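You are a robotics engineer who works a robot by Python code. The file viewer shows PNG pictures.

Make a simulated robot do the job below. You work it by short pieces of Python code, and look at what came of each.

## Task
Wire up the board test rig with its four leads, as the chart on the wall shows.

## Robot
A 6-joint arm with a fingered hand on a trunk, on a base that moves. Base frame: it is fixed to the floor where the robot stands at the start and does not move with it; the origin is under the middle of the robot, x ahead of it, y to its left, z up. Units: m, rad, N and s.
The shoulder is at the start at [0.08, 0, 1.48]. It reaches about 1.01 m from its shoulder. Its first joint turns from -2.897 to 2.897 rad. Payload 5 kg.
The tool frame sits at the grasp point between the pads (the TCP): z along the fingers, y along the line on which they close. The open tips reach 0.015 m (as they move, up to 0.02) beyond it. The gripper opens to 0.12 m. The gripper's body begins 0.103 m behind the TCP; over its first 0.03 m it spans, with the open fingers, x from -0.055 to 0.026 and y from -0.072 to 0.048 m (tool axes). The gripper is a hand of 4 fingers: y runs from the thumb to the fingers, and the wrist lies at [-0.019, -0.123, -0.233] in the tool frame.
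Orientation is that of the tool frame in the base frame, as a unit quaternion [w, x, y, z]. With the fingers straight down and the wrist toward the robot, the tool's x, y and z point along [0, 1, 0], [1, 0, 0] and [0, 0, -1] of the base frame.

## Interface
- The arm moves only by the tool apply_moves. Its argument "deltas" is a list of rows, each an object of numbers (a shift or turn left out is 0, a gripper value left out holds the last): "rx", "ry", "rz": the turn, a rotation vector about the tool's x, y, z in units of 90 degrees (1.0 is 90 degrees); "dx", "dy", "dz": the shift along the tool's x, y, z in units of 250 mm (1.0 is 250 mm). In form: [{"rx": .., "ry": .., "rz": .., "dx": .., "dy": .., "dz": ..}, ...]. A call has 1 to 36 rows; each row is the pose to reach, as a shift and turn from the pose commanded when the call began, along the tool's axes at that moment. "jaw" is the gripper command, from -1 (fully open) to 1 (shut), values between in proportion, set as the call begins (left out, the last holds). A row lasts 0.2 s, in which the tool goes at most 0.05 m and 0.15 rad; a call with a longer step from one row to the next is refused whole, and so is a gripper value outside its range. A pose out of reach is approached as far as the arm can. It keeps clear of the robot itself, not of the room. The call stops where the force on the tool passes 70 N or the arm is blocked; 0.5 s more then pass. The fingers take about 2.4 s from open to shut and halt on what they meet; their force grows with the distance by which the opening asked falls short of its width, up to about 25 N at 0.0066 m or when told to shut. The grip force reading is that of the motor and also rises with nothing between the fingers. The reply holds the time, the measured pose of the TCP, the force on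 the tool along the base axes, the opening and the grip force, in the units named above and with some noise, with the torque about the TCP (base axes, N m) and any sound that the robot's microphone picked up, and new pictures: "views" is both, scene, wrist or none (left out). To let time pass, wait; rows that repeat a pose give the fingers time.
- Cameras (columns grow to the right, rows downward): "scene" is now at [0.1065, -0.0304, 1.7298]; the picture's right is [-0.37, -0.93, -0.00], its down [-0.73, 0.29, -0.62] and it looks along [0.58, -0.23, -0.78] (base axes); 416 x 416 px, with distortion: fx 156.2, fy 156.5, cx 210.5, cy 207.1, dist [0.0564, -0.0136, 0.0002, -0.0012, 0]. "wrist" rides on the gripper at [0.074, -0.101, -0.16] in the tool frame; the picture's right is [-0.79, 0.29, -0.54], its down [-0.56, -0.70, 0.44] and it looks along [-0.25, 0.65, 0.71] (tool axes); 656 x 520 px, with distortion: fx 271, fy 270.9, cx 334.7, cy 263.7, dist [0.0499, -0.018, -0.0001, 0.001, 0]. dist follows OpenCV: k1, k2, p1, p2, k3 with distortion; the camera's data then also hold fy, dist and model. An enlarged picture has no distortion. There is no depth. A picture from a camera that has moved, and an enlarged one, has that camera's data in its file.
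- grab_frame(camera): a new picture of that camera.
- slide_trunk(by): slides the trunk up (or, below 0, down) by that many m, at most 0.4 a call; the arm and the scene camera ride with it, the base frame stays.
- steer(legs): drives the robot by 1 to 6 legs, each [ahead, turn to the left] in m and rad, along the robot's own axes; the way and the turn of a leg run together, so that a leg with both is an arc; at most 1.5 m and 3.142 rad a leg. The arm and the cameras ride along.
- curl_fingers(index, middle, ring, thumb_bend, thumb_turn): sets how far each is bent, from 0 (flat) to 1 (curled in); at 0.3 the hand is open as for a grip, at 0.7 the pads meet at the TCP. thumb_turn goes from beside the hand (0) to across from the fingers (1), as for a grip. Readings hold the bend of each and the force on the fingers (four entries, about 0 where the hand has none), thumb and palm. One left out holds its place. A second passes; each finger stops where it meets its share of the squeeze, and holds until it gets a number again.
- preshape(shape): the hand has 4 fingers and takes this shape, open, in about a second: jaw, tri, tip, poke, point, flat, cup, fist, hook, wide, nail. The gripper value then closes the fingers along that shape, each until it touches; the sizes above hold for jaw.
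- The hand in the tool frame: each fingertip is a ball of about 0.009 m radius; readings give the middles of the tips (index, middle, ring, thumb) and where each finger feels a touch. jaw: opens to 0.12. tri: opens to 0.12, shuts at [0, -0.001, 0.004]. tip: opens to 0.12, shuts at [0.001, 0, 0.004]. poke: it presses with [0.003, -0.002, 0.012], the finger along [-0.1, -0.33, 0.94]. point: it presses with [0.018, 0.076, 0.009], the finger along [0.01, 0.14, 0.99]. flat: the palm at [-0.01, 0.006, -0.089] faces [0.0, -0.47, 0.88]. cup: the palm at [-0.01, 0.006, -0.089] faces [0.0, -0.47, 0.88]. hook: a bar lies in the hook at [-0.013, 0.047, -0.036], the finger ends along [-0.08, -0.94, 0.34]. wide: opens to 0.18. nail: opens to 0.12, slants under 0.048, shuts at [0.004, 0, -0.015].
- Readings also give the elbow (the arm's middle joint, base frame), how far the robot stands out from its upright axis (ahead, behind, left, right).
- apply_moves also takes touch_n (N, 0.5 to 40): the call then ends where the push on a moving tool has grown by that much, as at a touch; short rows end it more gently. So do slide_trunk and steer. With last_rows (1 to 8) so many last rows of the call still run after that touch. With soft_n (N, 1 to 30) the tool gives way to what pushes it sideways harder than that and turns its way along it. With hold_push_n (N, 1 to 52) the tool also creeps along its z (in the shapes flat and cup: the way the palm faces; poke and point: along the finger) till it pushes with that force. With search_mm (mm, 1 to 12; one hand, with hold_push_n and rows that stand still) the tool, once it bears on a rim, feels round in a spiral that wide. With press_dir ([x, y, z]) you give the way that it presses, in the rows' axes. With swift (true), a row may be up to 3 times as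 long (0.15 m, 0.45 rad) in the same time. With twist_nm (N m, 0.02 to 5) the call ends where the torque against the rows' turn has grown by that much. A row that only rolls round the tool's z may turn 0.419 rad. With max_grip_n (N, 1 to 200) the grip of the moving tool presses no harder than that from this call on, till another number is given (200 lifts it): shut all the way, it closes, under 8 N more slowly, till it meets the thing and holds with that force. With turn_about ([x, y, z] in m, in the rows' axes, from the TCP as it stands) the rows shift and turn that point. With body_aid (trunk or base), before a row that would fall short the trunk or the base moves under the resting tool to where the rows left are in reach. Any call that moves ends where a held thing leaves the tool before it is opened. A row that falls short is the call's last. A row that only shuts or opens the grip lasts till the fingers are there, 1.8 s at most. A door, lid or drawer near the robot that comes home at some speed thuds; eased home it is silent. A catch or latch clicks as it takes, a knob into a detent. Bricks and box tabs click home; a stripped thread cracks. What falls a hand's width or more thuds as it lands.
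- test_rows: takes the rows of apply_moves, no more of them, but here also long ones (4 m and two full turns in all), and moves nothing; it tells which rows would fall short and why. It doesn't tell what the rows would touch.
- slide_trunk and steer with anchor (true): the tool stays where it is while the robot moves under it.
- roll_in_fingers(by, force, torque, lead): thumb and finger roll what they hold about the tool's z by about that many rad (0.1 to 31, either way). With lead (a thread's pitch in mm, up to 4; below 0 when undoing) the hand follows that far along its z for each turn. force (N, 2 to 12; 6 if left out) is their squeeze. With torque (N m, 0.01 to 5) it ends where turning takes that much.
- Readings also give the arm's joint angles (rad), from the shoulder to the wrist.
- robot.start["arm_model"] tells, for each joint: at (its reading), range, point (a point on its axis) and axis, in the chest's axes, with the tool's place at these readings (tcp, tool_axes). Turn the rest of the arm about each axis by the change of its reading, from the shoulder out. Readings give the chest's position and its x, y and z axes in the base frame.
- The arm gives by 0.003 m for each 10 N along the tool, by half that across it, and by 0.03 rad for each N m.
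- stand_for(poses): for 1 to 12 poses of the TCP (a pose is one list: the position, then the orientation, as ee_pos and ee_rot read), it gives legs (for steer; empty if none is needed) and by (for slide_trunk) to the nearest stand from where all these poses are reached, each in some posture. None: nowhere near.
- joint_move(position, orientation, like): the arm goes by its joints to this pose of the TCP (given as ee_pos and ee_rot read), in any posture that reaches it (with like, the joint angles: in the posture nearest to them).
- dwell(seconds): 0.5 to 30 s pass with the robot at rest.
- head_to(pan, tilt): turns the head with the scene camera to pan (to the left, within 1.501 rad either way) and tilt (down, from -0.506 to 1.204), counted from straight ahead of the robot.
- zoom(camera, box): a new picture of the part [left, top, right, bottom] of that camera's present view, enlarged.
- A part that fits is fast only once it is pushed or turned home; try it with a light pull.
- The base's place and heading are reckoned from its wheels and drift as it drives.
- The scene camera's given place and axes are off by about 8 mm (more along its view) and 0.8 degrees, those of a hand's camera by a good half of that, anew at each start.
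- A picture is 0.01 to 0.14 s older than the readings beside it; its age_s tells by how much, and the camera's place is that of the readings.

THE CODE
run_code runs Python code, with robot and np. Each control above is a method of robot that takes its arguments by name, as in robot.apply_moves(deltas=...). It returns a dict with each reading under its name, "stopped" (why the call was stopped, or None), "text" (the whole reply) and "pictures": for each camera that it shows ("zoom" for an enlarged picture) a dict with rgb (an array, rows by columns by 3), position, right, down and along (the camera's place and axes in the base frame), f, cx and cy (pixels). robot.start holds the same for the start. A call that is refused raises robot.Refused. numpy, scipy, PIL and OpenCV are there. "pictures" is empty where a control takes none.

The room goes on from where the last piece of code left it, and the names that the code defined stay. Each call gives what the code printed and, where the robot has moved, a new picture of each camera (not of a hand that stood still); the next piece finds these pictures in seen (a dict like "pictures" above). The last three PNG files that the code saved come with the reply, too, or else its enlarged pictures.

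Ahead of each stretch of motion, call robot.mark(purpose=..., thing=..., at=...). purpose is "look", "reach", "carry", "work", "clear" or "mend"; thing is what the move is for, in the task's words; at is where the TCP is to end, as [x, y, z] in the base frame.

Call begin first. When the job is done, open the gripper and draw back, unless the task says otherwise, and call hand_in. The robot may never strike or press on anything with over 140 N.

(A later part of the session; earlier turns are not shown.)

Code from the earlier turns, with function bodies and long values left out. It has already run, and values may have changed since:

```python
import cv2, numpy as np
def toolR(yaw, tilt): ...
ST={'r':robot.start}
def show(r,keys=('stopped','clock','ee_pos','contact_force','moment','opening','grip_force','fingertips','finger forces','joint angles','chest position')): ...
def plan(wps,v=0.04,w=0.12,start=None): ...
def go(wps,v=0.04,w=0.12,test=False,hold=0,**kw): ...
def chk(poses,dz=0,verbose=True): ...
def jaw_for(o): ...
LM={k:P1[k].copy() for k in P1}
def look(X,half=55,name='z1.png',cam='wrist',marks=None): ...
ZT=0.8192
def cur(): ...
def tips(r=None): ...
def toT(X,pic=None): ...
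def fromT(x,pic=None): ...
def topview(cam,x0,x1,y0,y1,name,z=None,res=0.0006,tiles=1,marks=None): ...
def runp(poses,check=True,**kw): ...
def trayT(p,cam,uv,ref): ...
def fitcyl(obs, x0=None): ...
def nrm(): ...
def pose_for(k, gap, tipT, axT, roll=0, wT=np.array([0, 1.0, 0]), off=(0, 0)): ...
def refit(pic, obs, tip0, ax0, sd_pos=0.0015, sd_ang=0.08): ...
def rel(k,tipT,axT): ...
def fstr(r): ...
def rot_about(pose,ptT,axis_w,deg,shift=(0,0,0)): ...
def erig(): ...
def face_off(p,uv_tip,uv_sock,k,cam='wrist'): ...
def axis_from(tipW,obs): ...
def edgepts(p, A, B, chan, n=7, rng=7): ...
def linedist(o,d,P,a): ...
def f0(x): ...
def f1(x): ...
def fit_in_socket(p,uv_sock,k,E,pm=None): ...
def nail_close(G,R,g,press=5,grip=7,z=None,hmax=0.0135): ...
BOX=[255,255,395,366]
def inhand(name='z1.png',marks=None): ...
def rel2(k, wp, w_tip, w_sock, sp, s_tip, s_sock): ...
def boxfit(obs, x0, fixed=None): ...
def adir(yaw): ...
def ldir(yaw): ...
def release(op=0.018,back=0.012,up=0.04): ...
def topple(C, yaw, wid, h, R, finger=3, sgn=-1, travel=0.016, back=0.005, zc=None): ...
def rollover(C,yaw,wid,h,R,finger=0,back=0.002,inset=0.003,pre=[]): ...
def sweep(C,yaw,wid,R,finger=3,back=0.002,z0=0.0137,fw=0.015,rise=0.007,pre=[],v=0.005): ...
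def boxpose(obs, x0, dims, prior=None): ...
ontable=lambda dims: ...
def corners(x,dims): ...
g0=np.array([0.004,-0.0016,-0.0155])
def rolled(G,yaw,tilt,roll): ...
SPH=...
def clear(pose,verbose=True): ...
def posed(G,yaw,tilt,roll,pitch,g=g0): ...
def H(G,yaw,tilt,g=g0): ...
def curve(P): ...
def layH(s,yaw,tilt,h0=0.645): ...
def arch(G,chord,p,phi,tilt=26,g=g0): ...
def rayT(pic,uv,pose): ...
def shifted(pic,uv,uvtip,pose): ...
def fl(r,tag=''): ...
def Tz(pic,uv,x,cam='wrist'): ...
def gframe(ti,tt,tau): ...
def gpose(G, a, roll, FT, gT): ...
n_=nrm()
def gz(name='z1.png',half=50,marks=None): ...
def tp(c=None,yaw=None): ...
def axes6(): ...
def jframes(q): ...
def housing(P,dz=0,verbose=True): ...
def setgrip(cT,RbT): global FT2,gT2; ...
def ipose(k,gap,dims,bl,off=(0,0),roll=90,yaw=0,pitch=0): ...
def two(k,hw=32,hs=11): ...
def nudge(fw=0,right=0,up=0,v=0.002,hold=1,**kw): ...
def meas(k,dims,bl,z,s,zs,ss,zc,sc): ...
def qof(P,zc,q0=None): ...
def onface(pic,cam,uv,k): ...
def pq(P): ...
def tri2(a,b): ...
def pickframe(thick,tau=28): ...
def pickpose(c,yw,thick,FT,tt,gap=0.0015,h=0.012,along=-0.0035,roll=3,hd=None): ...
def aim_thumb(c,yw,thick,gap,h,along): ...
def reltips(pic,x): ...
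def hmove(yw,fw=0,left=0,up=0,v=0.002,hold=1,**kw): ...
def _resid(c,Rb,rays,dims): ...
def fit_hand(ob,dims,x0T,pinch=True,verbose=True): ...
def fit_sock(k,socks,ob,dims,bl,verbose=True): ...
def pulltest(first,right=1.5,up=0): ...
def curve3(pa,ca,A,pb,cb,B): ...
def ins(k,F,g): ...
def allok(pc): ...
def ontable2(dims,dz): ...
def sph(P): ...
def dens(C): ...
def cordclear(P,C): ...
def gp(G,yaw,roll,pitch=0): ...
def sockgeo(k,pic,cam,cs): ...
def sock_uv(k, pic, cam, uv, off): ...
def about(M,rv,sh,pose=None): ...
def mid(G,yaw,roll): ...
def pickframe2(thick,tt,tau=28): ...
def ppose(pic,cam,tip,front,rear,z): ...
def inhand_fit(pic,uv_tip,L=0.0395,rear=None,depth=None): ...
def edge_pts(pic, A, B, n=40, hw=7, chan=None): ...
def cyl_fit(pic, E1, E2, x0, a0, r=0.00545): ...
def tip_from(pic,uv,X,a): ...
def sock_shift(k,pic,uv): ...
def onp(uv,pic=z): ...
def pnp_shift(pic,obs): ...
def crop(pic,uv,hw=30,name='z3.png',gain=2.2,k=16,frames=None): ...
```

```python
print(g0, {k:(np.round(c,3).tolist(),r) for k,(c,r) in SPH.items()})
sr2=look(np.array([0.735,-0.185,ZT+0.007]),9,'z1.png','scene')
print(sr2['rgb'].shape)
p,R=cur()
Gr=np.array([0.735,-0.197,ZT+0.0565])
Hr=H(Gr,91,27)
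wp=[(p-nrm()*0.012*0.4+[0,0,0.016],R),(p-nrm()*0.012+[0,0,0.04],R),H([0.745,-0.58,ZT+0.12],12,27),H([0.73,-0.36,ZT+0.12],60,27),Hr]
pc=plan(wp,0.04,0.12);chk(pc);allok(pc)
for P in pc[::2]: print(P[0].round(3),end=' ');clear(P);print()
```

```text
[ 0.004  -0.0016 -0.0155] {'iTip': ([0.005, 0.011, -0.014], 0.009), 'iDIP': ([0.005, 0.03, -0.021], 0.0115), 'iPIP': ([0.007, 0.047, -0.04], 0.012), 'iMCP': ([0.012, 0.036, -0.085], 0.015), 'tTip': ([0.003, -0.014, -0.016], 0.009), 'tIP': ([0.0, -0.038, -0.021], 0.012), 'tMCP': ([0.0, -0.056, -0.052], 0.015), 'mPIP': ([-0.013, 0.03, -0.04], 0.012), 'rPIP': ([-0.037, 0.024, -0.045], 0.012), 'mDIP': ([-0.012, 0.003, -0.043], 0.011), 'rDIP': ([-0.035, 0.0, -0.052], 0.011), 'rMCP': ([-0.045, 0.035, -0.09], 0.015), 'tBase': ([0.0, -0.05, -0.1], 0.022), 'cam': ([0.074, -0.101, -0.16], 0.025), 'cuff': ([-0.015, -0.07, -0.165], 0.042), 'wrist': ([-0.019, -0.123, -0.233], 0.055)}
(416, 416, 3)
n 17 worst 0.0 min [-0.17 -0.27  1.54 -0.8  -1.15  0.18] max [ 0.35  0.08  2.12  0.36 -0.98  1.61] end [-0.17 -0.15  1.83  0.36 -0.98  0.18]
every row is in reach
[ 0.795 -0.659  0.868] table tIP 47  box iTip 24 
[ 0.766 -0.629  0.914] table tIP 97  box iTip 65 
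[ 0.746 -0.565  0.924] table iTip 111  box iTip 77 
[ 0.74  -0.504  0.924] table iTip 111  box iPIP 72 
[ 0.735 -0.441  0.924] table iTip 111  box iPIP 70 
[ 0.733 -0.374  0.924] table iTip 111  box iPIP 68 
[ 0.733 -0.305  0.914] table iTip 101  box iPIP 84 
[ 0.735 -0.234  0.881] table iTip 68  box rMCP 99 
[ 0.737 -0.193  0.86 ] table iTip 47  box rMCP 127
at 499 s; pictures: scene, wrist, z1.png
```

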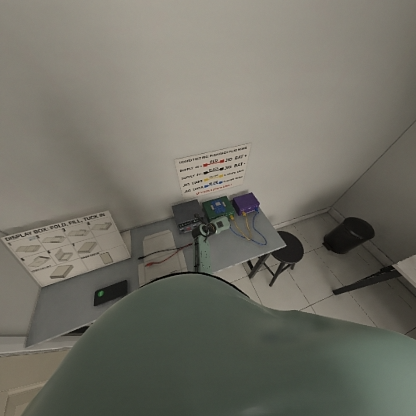

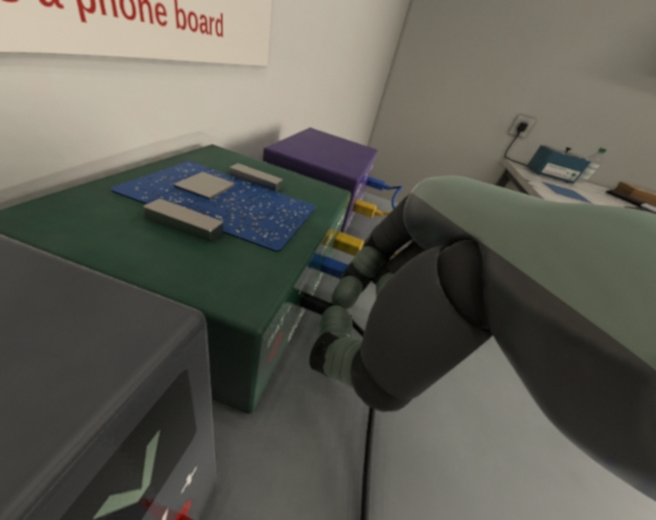

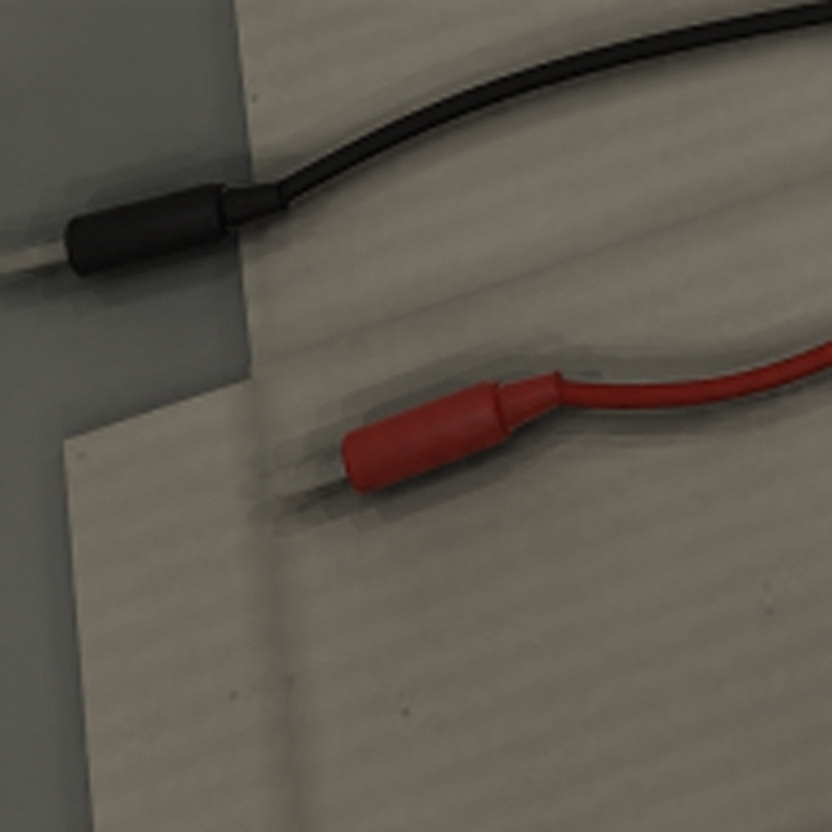

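```python
zr0=ZT+0.0015+0.0062
T,F,B,a,yw=ppose(sr2,'scene',(278,487),(350,461),(503,406),zr0)
Gk=F-a*(0.0265+0.0042);print(Gk)
p,R=cur()
Hr=H([Gk[0],Gk[1],ZT+0.0565],yw,27)
def path(w0): return w0+[H([0.765,-0.58,ZT+0.118],12,27),H([0.76,-0.36,ZT+0.118],60,27),Hr]
w0=[(p-nrm()*0.012*0.4+[0,0,0.016],R),(p-nrm()*0.012+[0,0,0.04],R)]
pc=plan(path(w0),0.04,0.12);chk(pc);ok=allok(pc)
print(min(clear(P,False)[1] for P in pc[2:]))
if ok and abs(yw-92)<8:
    robot.mark(purpose='clear',thing='black lead plug in JIG BAT-',at=w0[1][0].tolist())
    w0=release()
    print(ST['r']['finger forces'],ST['r']['contact_force'],ST['r']['opening'])
    pc=plan(path(w0),0.04,0.12)
    robot.mark(purpose='reach',thing='free plug of the red lead',at=Hr[0].tolist())
    r=runp(pc+[pc[-1]]);show(r)
    tv=topview('scene',0.60,0.90,-0.92,-0.08,'top.png',res=0.0007,tiles=2)
    zk=look(Gk+a*0.012,45,'z1.png','wrist')
```

```text
tip [ 0.7319 -0.1614  0.8269] front [ 0.7314 -0.1735  0.8269] rear [ 0.7304 -0.1995  0.8269] yaw 87.7 len 0.0121 0.026
[ 0.7302 -0.2042  0.8269]
n 17 worst 0.0 min [-0.17 -0.19  1.53 -0.8  -1.15  0.25] max [ 0.34  0.08  2.05  0.32 -0.96  1.61] end [-0.17 -0.18  1.86  0.32 -0.96  0.25]
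every row is in reach
0.03823457885170743
[0.0, 0.0, 0.1, 0.0, 0.1, 0.1] [-0.1, 0.3, -0.8] 0.0186
stopped : None
clock : 504.7
ee_pos : [0.7305, -0.2006, 0.8608]
contact_force : [0.1, -0.4, 0.3]
moment : [0.01, -0.01, 0.01]
opening : 0.0186
grip_force : 0.1
fingertips : [[0.0043, 0.0189, -0.014], [-0.0103, -0.0039, -0.0564], [-0.0341, -0.0082, -0.0655], [0.0029, -0.0187, -0.0164]]
finger forces : [0.1, 0.0, 0.1, 0.0, 0.0, 0.0]
joint angles : [-0.168, -0.185, 0.0, 1.862, 0.311, -0.951, 0.25]
chest position : [0.2199, -0.3574, 1.4691]
at 505 s; pictures: scene, wrist, top.png, z1.png
```

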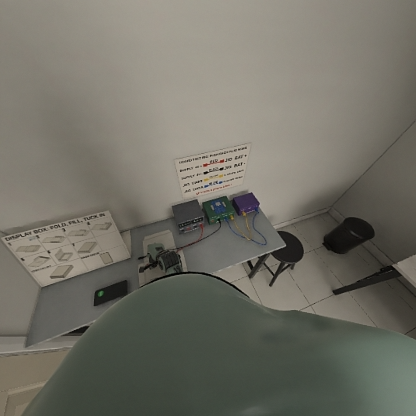

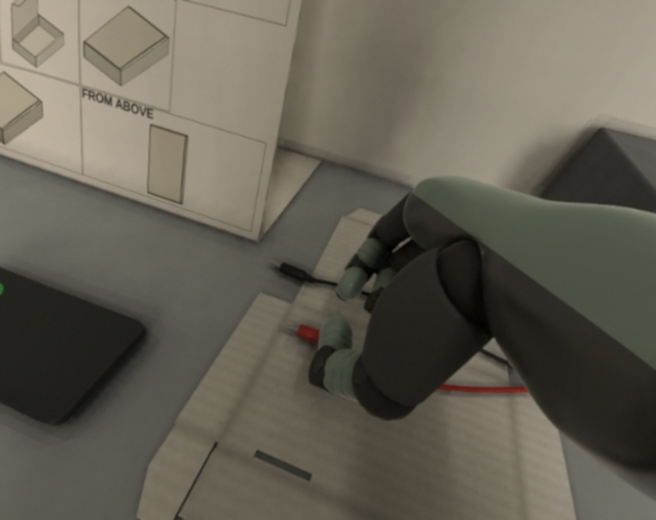

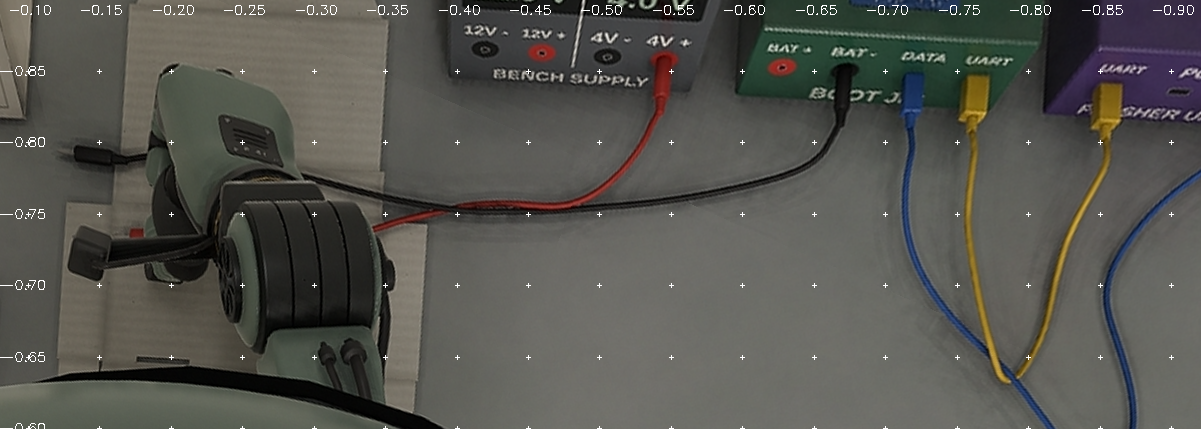

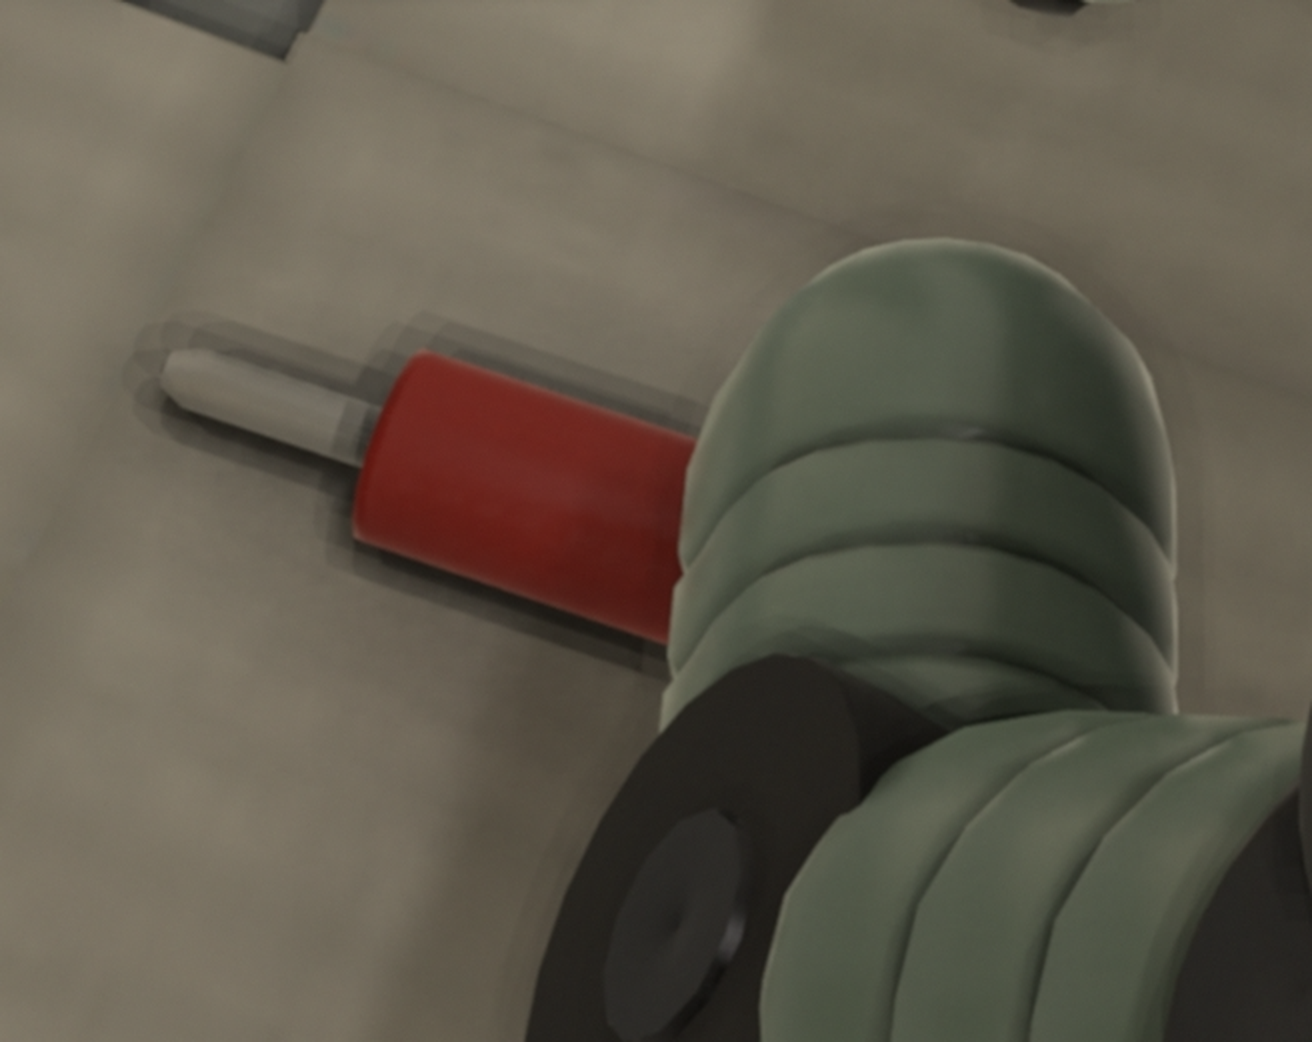

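```python
T,F,B,a,yw=ppose(zk,'wrist',(163,371),(388,444),(683,541),zr0)
E1=edge_pts(zk,(445,358),(685,434),chan=[-1,2,0]);E2=edge_pts(zk,(375,544),(655,641),chan=[1,0,0])
X,ax,o=cyl_fit(zk,E1,E2,toT(F,zk),toT(F+a,zk)-toT(F,zk),0.00542)
Xb=fromT(X,zk);ab=fromT(X+ax,zk)-Xb
print(Xb,(Xb[2]-ZT)*1e3,ab,np.degrees(np.arctan2(ab[1],ab[0])))
print(tips()[[0,3]],tips()[[0,3]].mean(0))
```

```text
tip [ 0.7307 -0.163   0.8269] front [ 0.7305 -0.1765  0.8269] rear [ 0.7302 -0.1939  0.8269] yaw 89.1 len 0.0134 0.0174
edge rms um 8.163167655596657
edge rms um 4.525623481224385
[ 0.7303 -0.1764  0.8276] 8.401286885240665 [ 0.0626  0.995  -0.0772] 86.40079588755938
[[ 0.7497 -0.2064  0.8763]
 [ 0.712  -0.2072  0.8775]] [ 0.7309 -0.2068  0.8769]
at 505 s; pictures: none, as the robot has not moved
```

```python
yw=88.6;a=np.array([np.cos(np.radians(yw)),np.sin(np.radians(yw)),0])
Gk=F-a*(0.0265+0.0042);print(Gk)
P=H([Gk[0],Gk[1],ZT+0.0235],yw,27)
robot.mark(purpose='reach',thing='free plug of the red lead',at=H([Gk[0],Gk[1],ZT+0.0105],yw,27)[0].tolist())
r=go([P],v=0.012,jaw=jaw_for(0.0145),hold=1);show(r,('stopped','opening','fingertips','contact_force','finger forces'))
zk=inhand();print(tips()[[0,3]])
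```

```text
[ 0.7298 -0.2071  0.8269]
stopped : None
opening : 0.0142
fingertips : [[0.0043, 0.0175, -0.0149], [-0.0118, -0.0039, -0.0542], [-0.0341, -0.0082, -0.0655], [0.0027, -0.0172, -0.0165]]
contact_force : [-0.2, 0.3, -0.3]
finger forces : [0.0, 0.0, 0.1, 0.0, 0.0, 0.0]
[[ 0.7494 -0.2061  0.8394]
 [ 0.7147 -0.2075  0.8403]]
at 506 s; pictures: scene, wrist, z1.png
```

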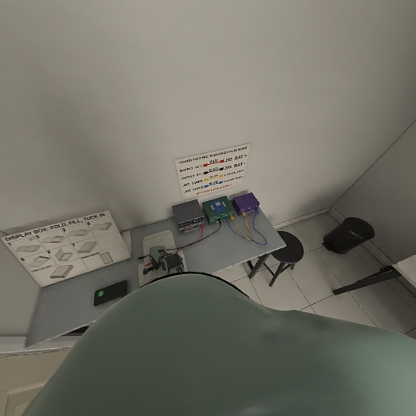

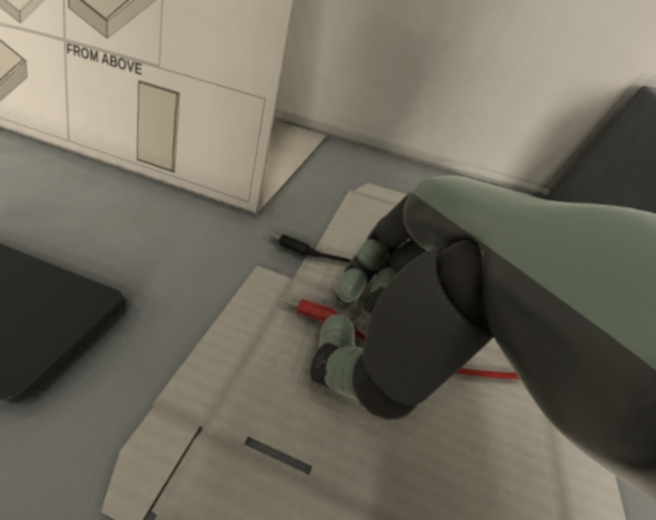

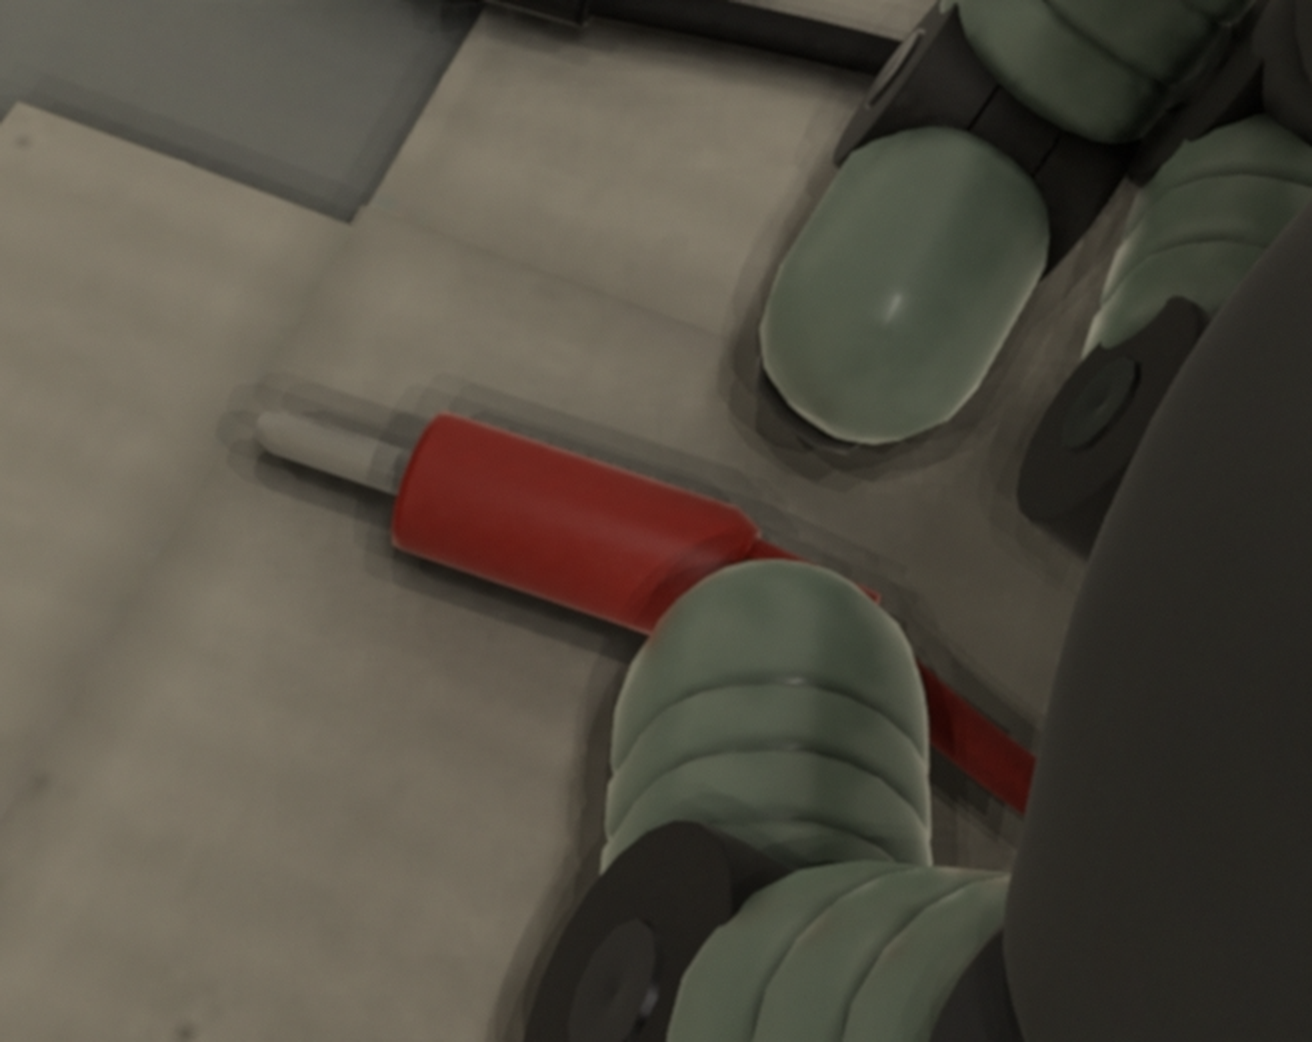

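```python
T,F,B,a,yw2=ppose(zk,'wrist',(257,428),(417,480),(712,576),zr0)
E1=edge_pts(zk,(465,421),(725,506),chan=[-1,2,0]);E2=edge_pts(zk,(410,551),(640,631),chan=[1,0,0])
X,ax,o=cyl_fit(zk,E1,E2,toT(F,zk),toT(F+a,zk)-toT(F,zk),0.00542)
Xb=fromT(X,zk);ab=fromT(X+ax,zk)-Xb
print(Xb,(Xb[2]-ZT)*1e3,ab,np.degrees(np.arctan2(ab[1],ab[0])))
gm=np.array(ST['r']['fingertips'])[[0,3]].mean(0);print(gm,fromT(gm),F-a*0.0307, (fromT(gm)[2]-ZT)*1e3)
```

```text
tip [ 0.7308 -0.1622  0.8269] front [ 0.7306 -0.1753  0.8269] rear [ 0.7304 -0.1989  0.8269] yaw 89.4 len 0.0131 0.0237
edge rms um 9.644437861416552
edge rms um 6.94490763990168
[ 0.7308 -0.1753  0.827 ] 7.764428739914231 [ 0.0693  0.994  -0.0843] 86.01195438794578
[ 0.0035  0.0002 -0.0157] [ 0.732  -0.2068  0.8398] [ 0.7303 -0.206   0.8269] 20.646821241896653
at 506 s; pictures: none, as the robot has not moved
```

```python
Gk=np.array([0.7301,-0.2060,0])
r=nail_close(Gk,toolR(88.8,27),gm,press=4,grip=7,z=ZT+0.0015,hmax=0.0145)
zk=inhand();print(tips()[[0,3]])
```

```text
STOPPED stopped in row 7: the force on the tool changed by as much as was asked; the commanded pose now lies on the row's line, as far along as the tool got
touch [0.1, -0.2, 0.7] [0.02, 0.05, 0.0] [0.0, 0.1, 0.0, 0.0, 0.6, 0.1] [0.8332 0.8335] ['touch: [-, -, -, [-0.0025, -0.0167, -0.0065]]']
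press [-0.8, -0.2, 4.6] [0.0, 0.1, 0.1, 0.1, 4.1, 0.0] [0.8327 0.8331]
opening : 0.0023
grip_force : 6.6
finger forces : [5.8, 0.0, 0.1, 0.0, 8.6, 0.0]
fingertips : [[0.0051, 0.0083, -0.0151], [-0.0114, -0.0043, -0.0632], [-0.0321, -0.0086, -0.0716], [0.0034, -0.013, -0.0166]]
contact_force : [-0.2, 0.2, 3.3]
[0.8334 0.834 ] ['mean force: [-1.02, -0.31, 3.52]', 'touch: [[0.0059, 0.0015, -0.0119], -, -, [0.0032, -0.0076, -0.0094]]']
[[ 0.7375 -0.2056  0.8334]
 [ 0.7161 -0.2075  0.834 ]]
at 510 s; pictures: scene, wrist, z1.png
```

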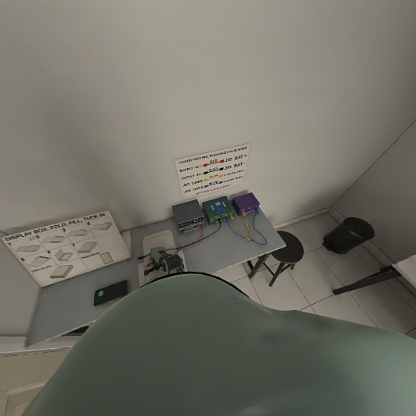

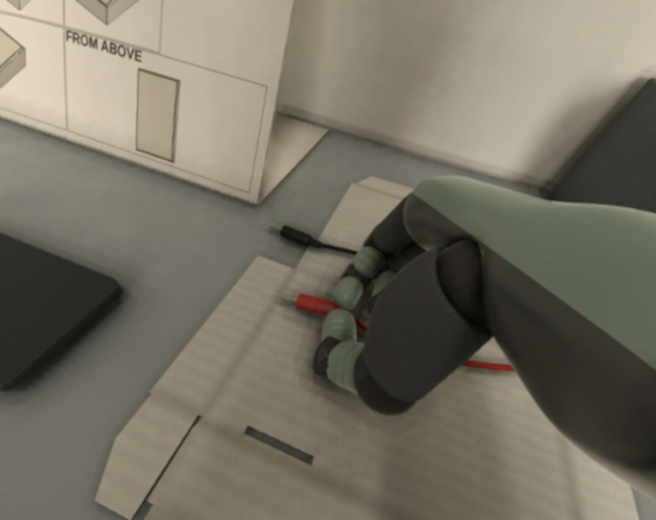

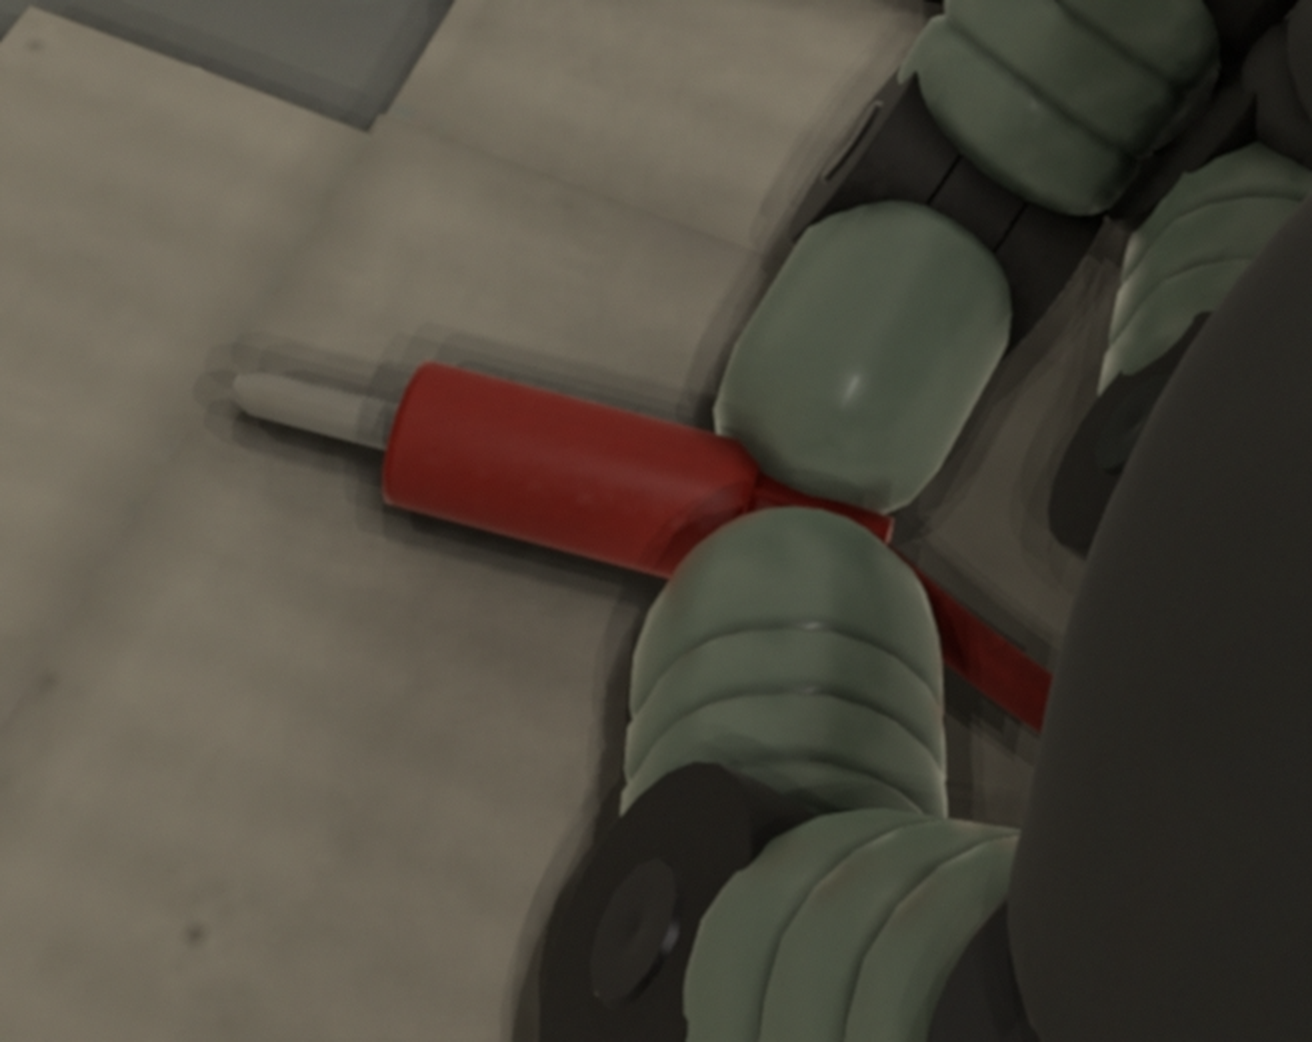

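```python
T,F,B,a,yw2=ppose(zk,'wrist',(234,391),(407,434),(712,511),zr0)
tipT=toT(T,zk);frT=toT(F,zk);axT=toT(F,zk)-toT(B,zk);axT/=np.linalg.norm(axT);rearT=frT-axT*0.0265
print(tipT,frT,axT,rearT)
E1=edge_pts(zk,(450,367),(705,434),chan=[-1,2,0]);E2=edge_pts(zk,(405,506),(655,573),chan=[1,0,0])
X,ax,o=cyl_fit(zk,E1,E2,frT,axT,0.00542);print(X,ax,tip_from(zk,(234,391),X,ax))
p,R=cur()
robot.mark(purpose='carry',thing='red lead plug to JIG BAT+',at=pose_for('B+',0.018,tipT,axT,-18)[0].tolist())
r=go([(p+[0,0,0.03],R)],v=0.008);show(r,('stopped','opening','fingertips','contact_force','finger forces'))
zk=inhand(marks=[tipT,frT])
```

```text
tip [ 0.7261 -0.1617  0.8269] front [ 0.7272 -0.175   0.8269] rear [ 0.7289 -0.1982  0.8269] yaw 94.5 len 0.0133 0.0233
[ 0.0412 -0.0038  0.0105] [ 0.0294 -0.0025  0.0045] [ 0.8885 -0.0934  0.4493] [ 0.0058 -0.     -0.0074]
edge rms um 11.140066194334846
edge rms um 4.138369271808255
[ 0.0299 -0.0029  0.0036] [ 0.8564 -0.0377  0.515 ] (array([ 0.0413, -0.0034,  0.0105]), np.float64(0.0003773464305672259))
stopped : None
opening : 0.0013
fingertips : [[0.0045, 0.0094, -0.014], [-0.0108, -0.0034, -0.065], [-0.0331, -0.0069, -0.073], [0.0033, -0.0133, -0.0158]]
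contact_force : [0.4, 0.9, -0.5]
finger forces : [3.2, 0.0, 0.0, 0.0, 3.1, 0.1]
at 512 s; pictures: scene, wrist, z1.png
```

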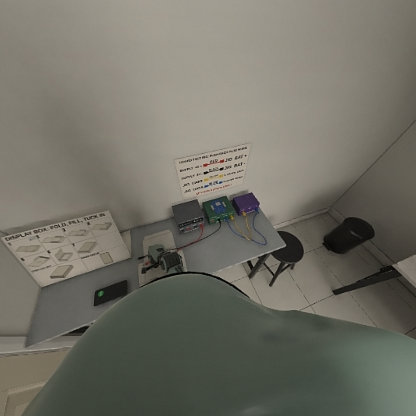

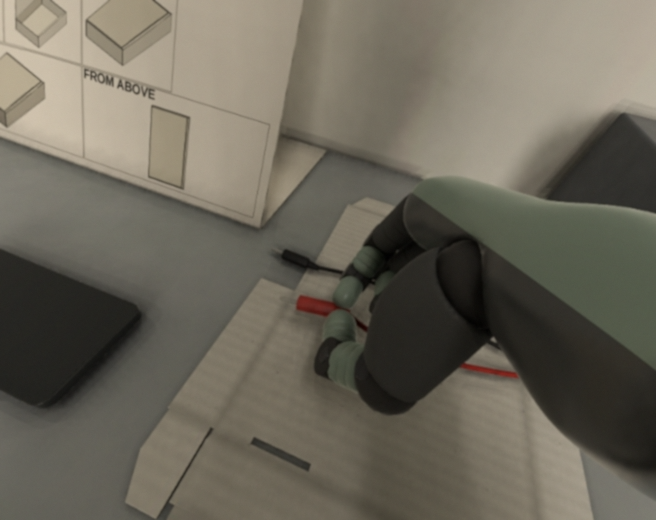

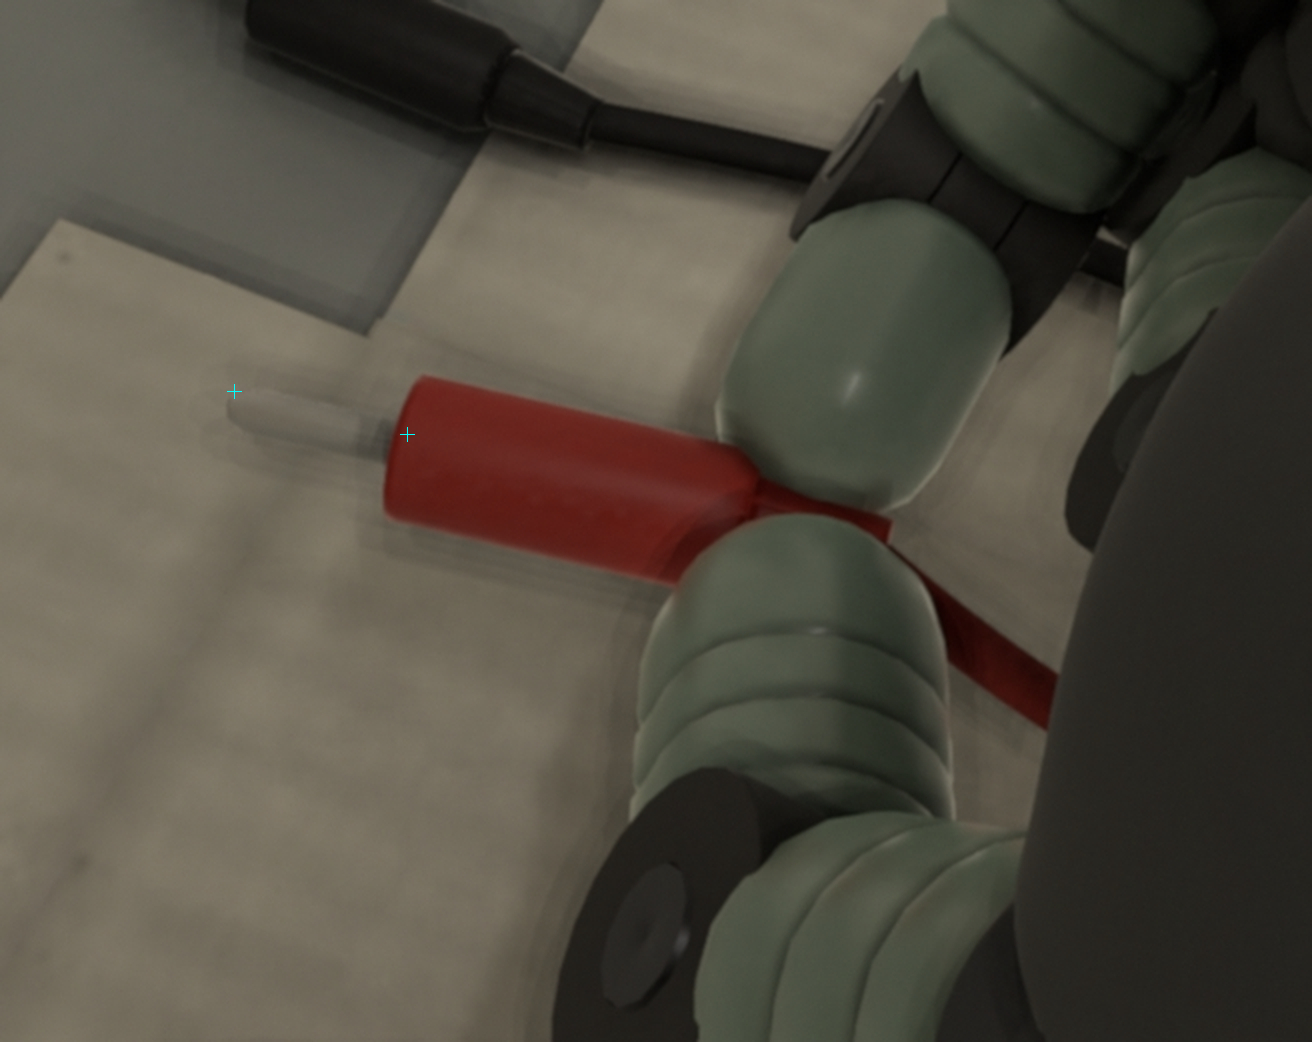

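```python
E1=edge_pts(zk,(440,379),(705,440),chan=[-1,2,0]);E2=edge_pts(zk,(405,521),(660,579),chan=[1,0,0])
X,ax,o=cyl_fit(zk,E1,E2,rearT,axT,0.00542);print(X,ax,tip_from(zk,(226,407),X,ax))
tipT=np.array([0.0410,-0.0052,0.0100]);rearT=np.array([0.0056,-0.0008,-0.0074]);axT=(tipT-rearT)/np.linalg.norm(tipT-rearT);print(axT)
for roll in (-12,-15,-18,-22):
    P=pose_for('B+',-0.0135,tipT,axT,roll);print(roll,P[0].round(4),end=' ');clear(P)
    # distance to neighbour plugs
    for nb in ('B-','4+'):
        seg=[LM[nb]-n_*s for s in np.linspace(0,0.04,9)]
        dd={k:min(np.linalg.norm(P[0]+P[1]@np.array(c)-s_) for s_ in seg)-rr-0.0055 for k,(c,rr) in SPH.items()}
        k=min(dd,key=dd.get);print(nb,k,round(dd[k]*1e3,1),end=' ')
    print()
Pt=pose_for('B+',0.018,tipT,axT,-15)
for x in (0.70,0.72):
    wp=[H([x+0.005,-0.235,ZT+0.065],55,27),H([x,-0.32,ZT+0.085],20,27),H([x,-0.46,ZT+0.085],3,27),(Pt[0]-n_*0.035+[0,0.015,0.028],Pt[1]),Pt]
    pc=plan(wp,0.03,0.10);chk(pc);allok(pc)
```

```text
edge rms um 10.6821200798903
edge rms um 38.86244609751321
[ 0.0075 -0.0031 -0.0111] [ 0.8707 -0.0932  0.4829] (array([ 0.0416, -0.0067,  0.0078]), np.float64(0.00010658105367916409))
[ 0.8919 -0.1109  0.4384]
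-12 [ 0.801  -0.6169  0.8481] table tIP 27  box tTip 22 B- iDIP 6.6 4+ tMCP 7.9 
-15 [ 0.801  -0.6174  0.8483] table tIP 25  box tTip 22 B- iDIP 8.3 4+ tMCP 4.5 
-18 [ 0.801  -0.6178  0.8484] table tIP 23  box tTip 22 B- iDIP 10.0 4+ tMCP 1.2 
-22 [ 0.8009 -0.6184  0.8487] table tIP 20  box cam 15 B- iDIP 12.2 4+ tMCP -3.0 
n 25 worst 0.0 min [-0.49 -0.31  1.5  -0.99 -1.39  0.27] max [ 0.14  0.01  2.02  0.3  -0.87  1.93] end [ 0.14  0.01  1.5  -0.99 -1.16  1.93]
would fall short: row 5, 6, 7, 8, 9, 10, 11, 12, 13, 14, 15, 16, 17, 18, 19, 20, 21, 22, 23, 24, 25 (row 5: the arm would meet the robot's body; short by 0.009 m and 0.105 rad; another posture of the arm reaches the last pose; with body_aid the robot looks for a place from which the rows are in reach)
n 25 worst 0.0 min [-0.46 -0.26  1.5  -0.99 -1.38  0.27] max [ 0.14  0.01  1.98  0.3  -0.87  1.93] end [ 0.14  0.01  1.5  -0.99 -1.16  1.93]
every row is in reach
at 512 s; pictures: scene, wrist
```

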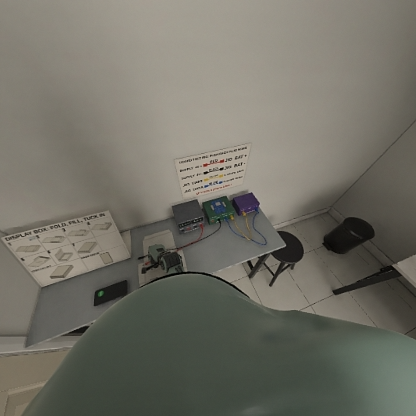

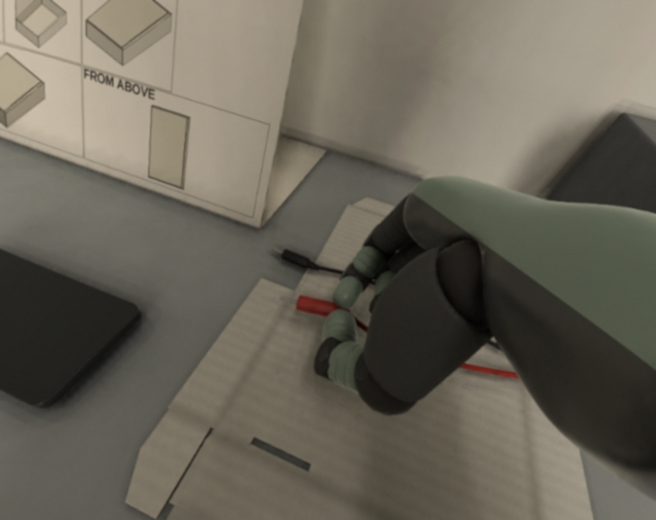

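```python
x=0.725
wp=[H([x+0.003,-0.235,ZT+0.065],55,27),H([x,-0.32,ZT+0.082],22,27),H([x,-0.48,ZT+0.082],3,27)]
pc=plan(wp,0.03,0.10);chk(pc)
if allok(pc):
    r=runp(pc);show(r,('stopped','opening','fingertips','contact_force','finger forces'))
    tv=topview('scene',0.55,0.90,-0.72,-0.08,'top.png',res=0.0006,tiles=2)
    zk=inhand(marks=[tipT,rearT])
```

```text
n 19 worst 0.0 min [-0.44 -0.26  1.83 -0.67 -1.34  0.27] max [-0.02 -0.19  1.97  0.3  -0.88  1.77] end [-0.02 -0.2   1.94 -0.64 -1.29  1.7 ]
every row is in reach
stopped : None
opening : 0.0
fingertips : [[0.005, 0.0083, -0.0137], [-0.0102, -0.0026, -0.0689], [-0.0332, -0.0064, -0.0773], [0.0022, -0.0125, -0.0165]]
contact_force : [0.1, 0.1, -0.2]
finger forces : [4.8, 0.0, 0.1, 0.0, 4.7, 0.1]
at 516 s; pictures: scene, wrist, top.png, z1.png
```

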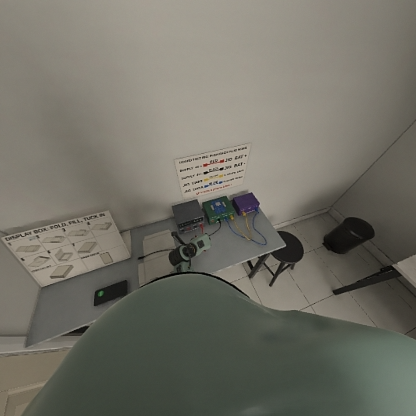

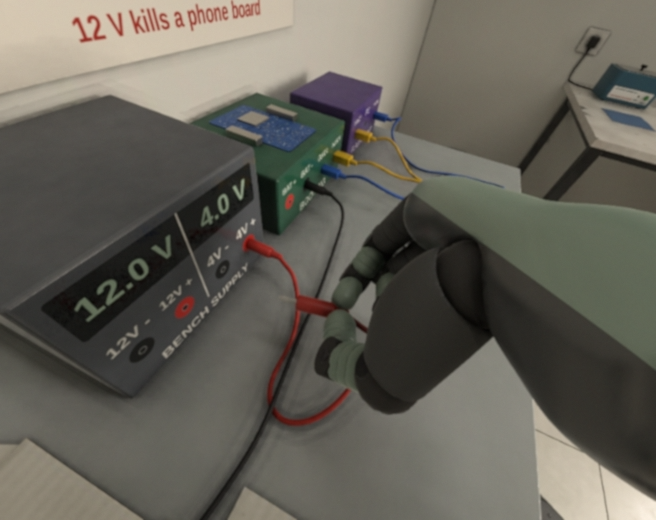

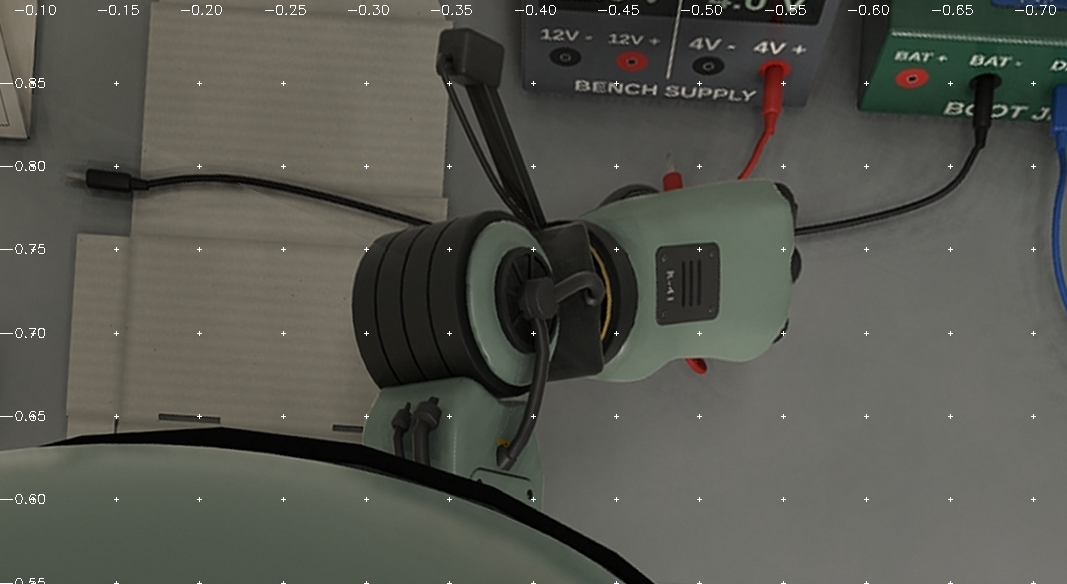

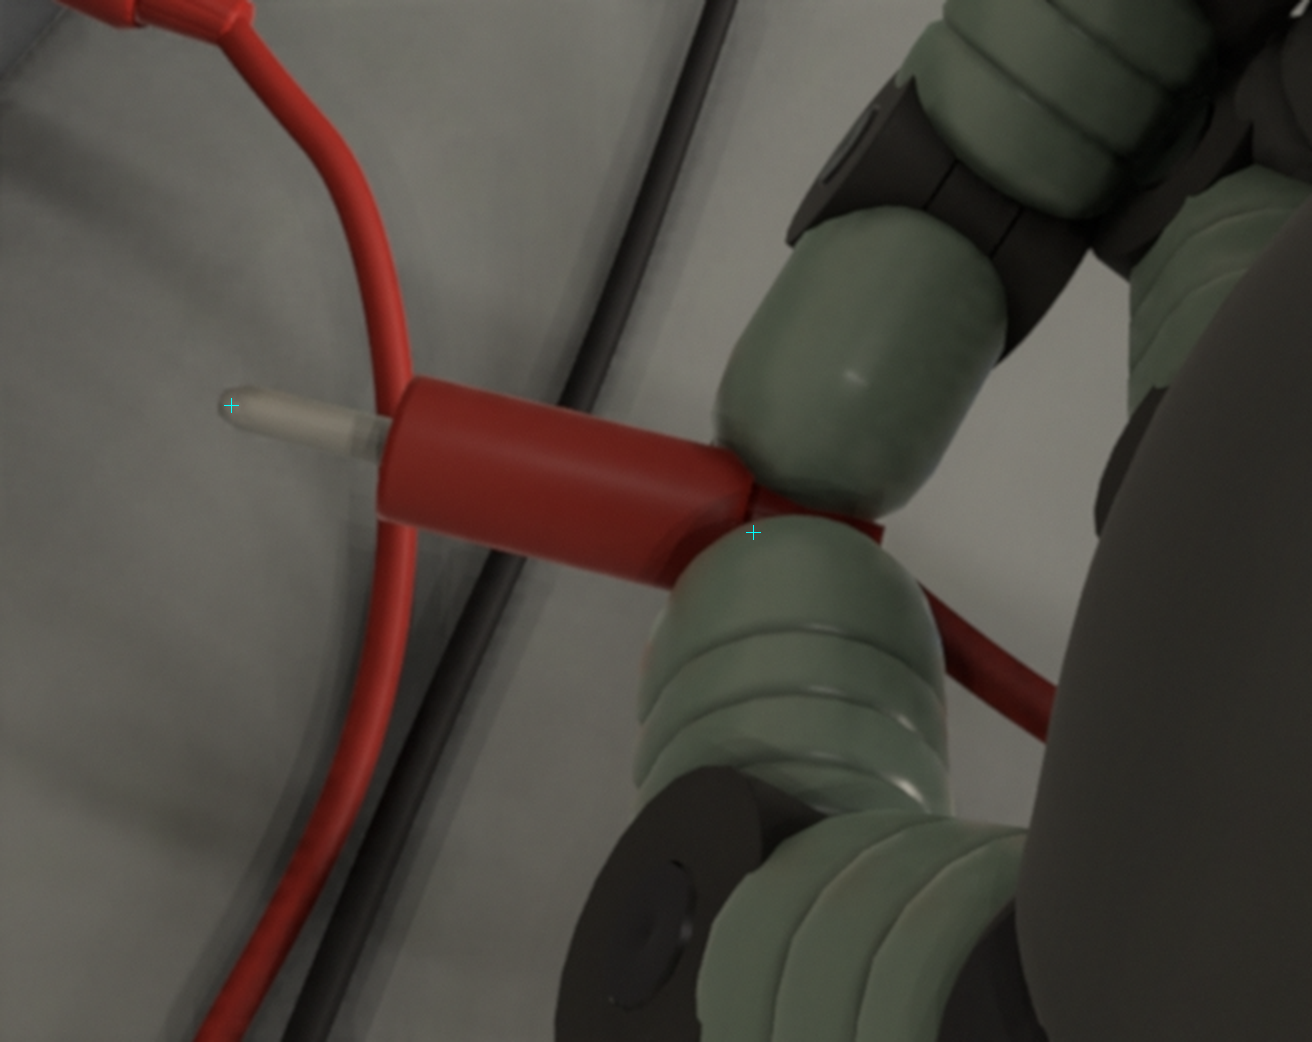

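```python
E1=edge_pts(zk,(440,382),(700,443),chan=[0,1,0]);E2=edge_pts(zk,(425,529),(660,585),chan=[0,1,0])
X,ax,o=cyl_fit(zk,E1,E2,rearT,axT,0.00542);tp,e=tip_from(zk,(218,403),X,ax);print(X,ax,tp,e)
Pt=pose_for('B+',0.016,tipT,axT,-13)
wp=[(Pt[0]-n_*0.022+[0,0.02,0.03],Pt[1]),(Pt[0]-n_*0.007+[0,0.002,0.005],Pt[1]),Pt]
pc=plan(wp,0.022,0.08);chk(pc)
for P in pc: clear(P); print(P[0].round(3))
if allok(pc):
    r=runp(pc+[pc[-1]]);show(r,('stopped','opening','fingertips','contact_force','finger forces'))
    k='B+'
    z=look(LM[k]-n_*0.022,48,'z1.png','wrist'); s=look(LM[k]-n_*0.008,6,'z2.png','scene'); cm=crop(s,(414,398),hw=70,gain=2.0,k=7)
```

```text
edge rms um 45.08103904360272
edge rms um 31.16477300778876
[ 0.0081 -0.0033 -0.0101] [0.7513 0.0599 0.6572] [ 0.0405 -0.0007  0.0182] 0.00024014231266994825
n 9 worst 0.0 min [ 0.   -0.2   1.52 -0.94 -1.28  1.7 ] max [ 0.15  0.02  1.93 -0.65 -1.16  1.9 ] end [ 0.15  0.02  1.52 -0.94 -1.16  1.9 ]
table tIP 71  box iDIP 101 [ 0.726 -0.492  0.884]
table tIP 69  box iDIP 99 [ 0.728 -0.513  0.884]
table tIP 67  box iTip 96 [ 0.731 -0.534  0.883]
table tIP 65  box iTip 91 [ 0.736 -0.554  0.882]
table tIP 61  box iTip 84 [ 0.742 -0.574  0.881]
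table tIP 57  box tIP 74 [ 0.749 -0.593  0.878]
table tIP 43  box tIP 65 [ 0.757 -0.606  0.865]
table tIP 31  box tTip 58 [ 0.766 -0.613  0.852]
table tIP 27  box cam 51 [ 0.772 -0.615  0.848]
every row is in reach
stopped : None
opening : 0.0009
fingertips : [[0.0057, 0.0084, -0.0147], [-0.0116, -0.0031, -0.0646], [-0.0328, -0.006, -0.074], [0.0031, -0.0129, -0.0162]]
contact_force : [0.7, 0.5, -0.4]
finger forces : [3.9, 0.0, 0.1, 0.0, 4.0, 0.0]
at 518 s; pictures: scene, wrist, z1.png, z2.png, z3.png
```

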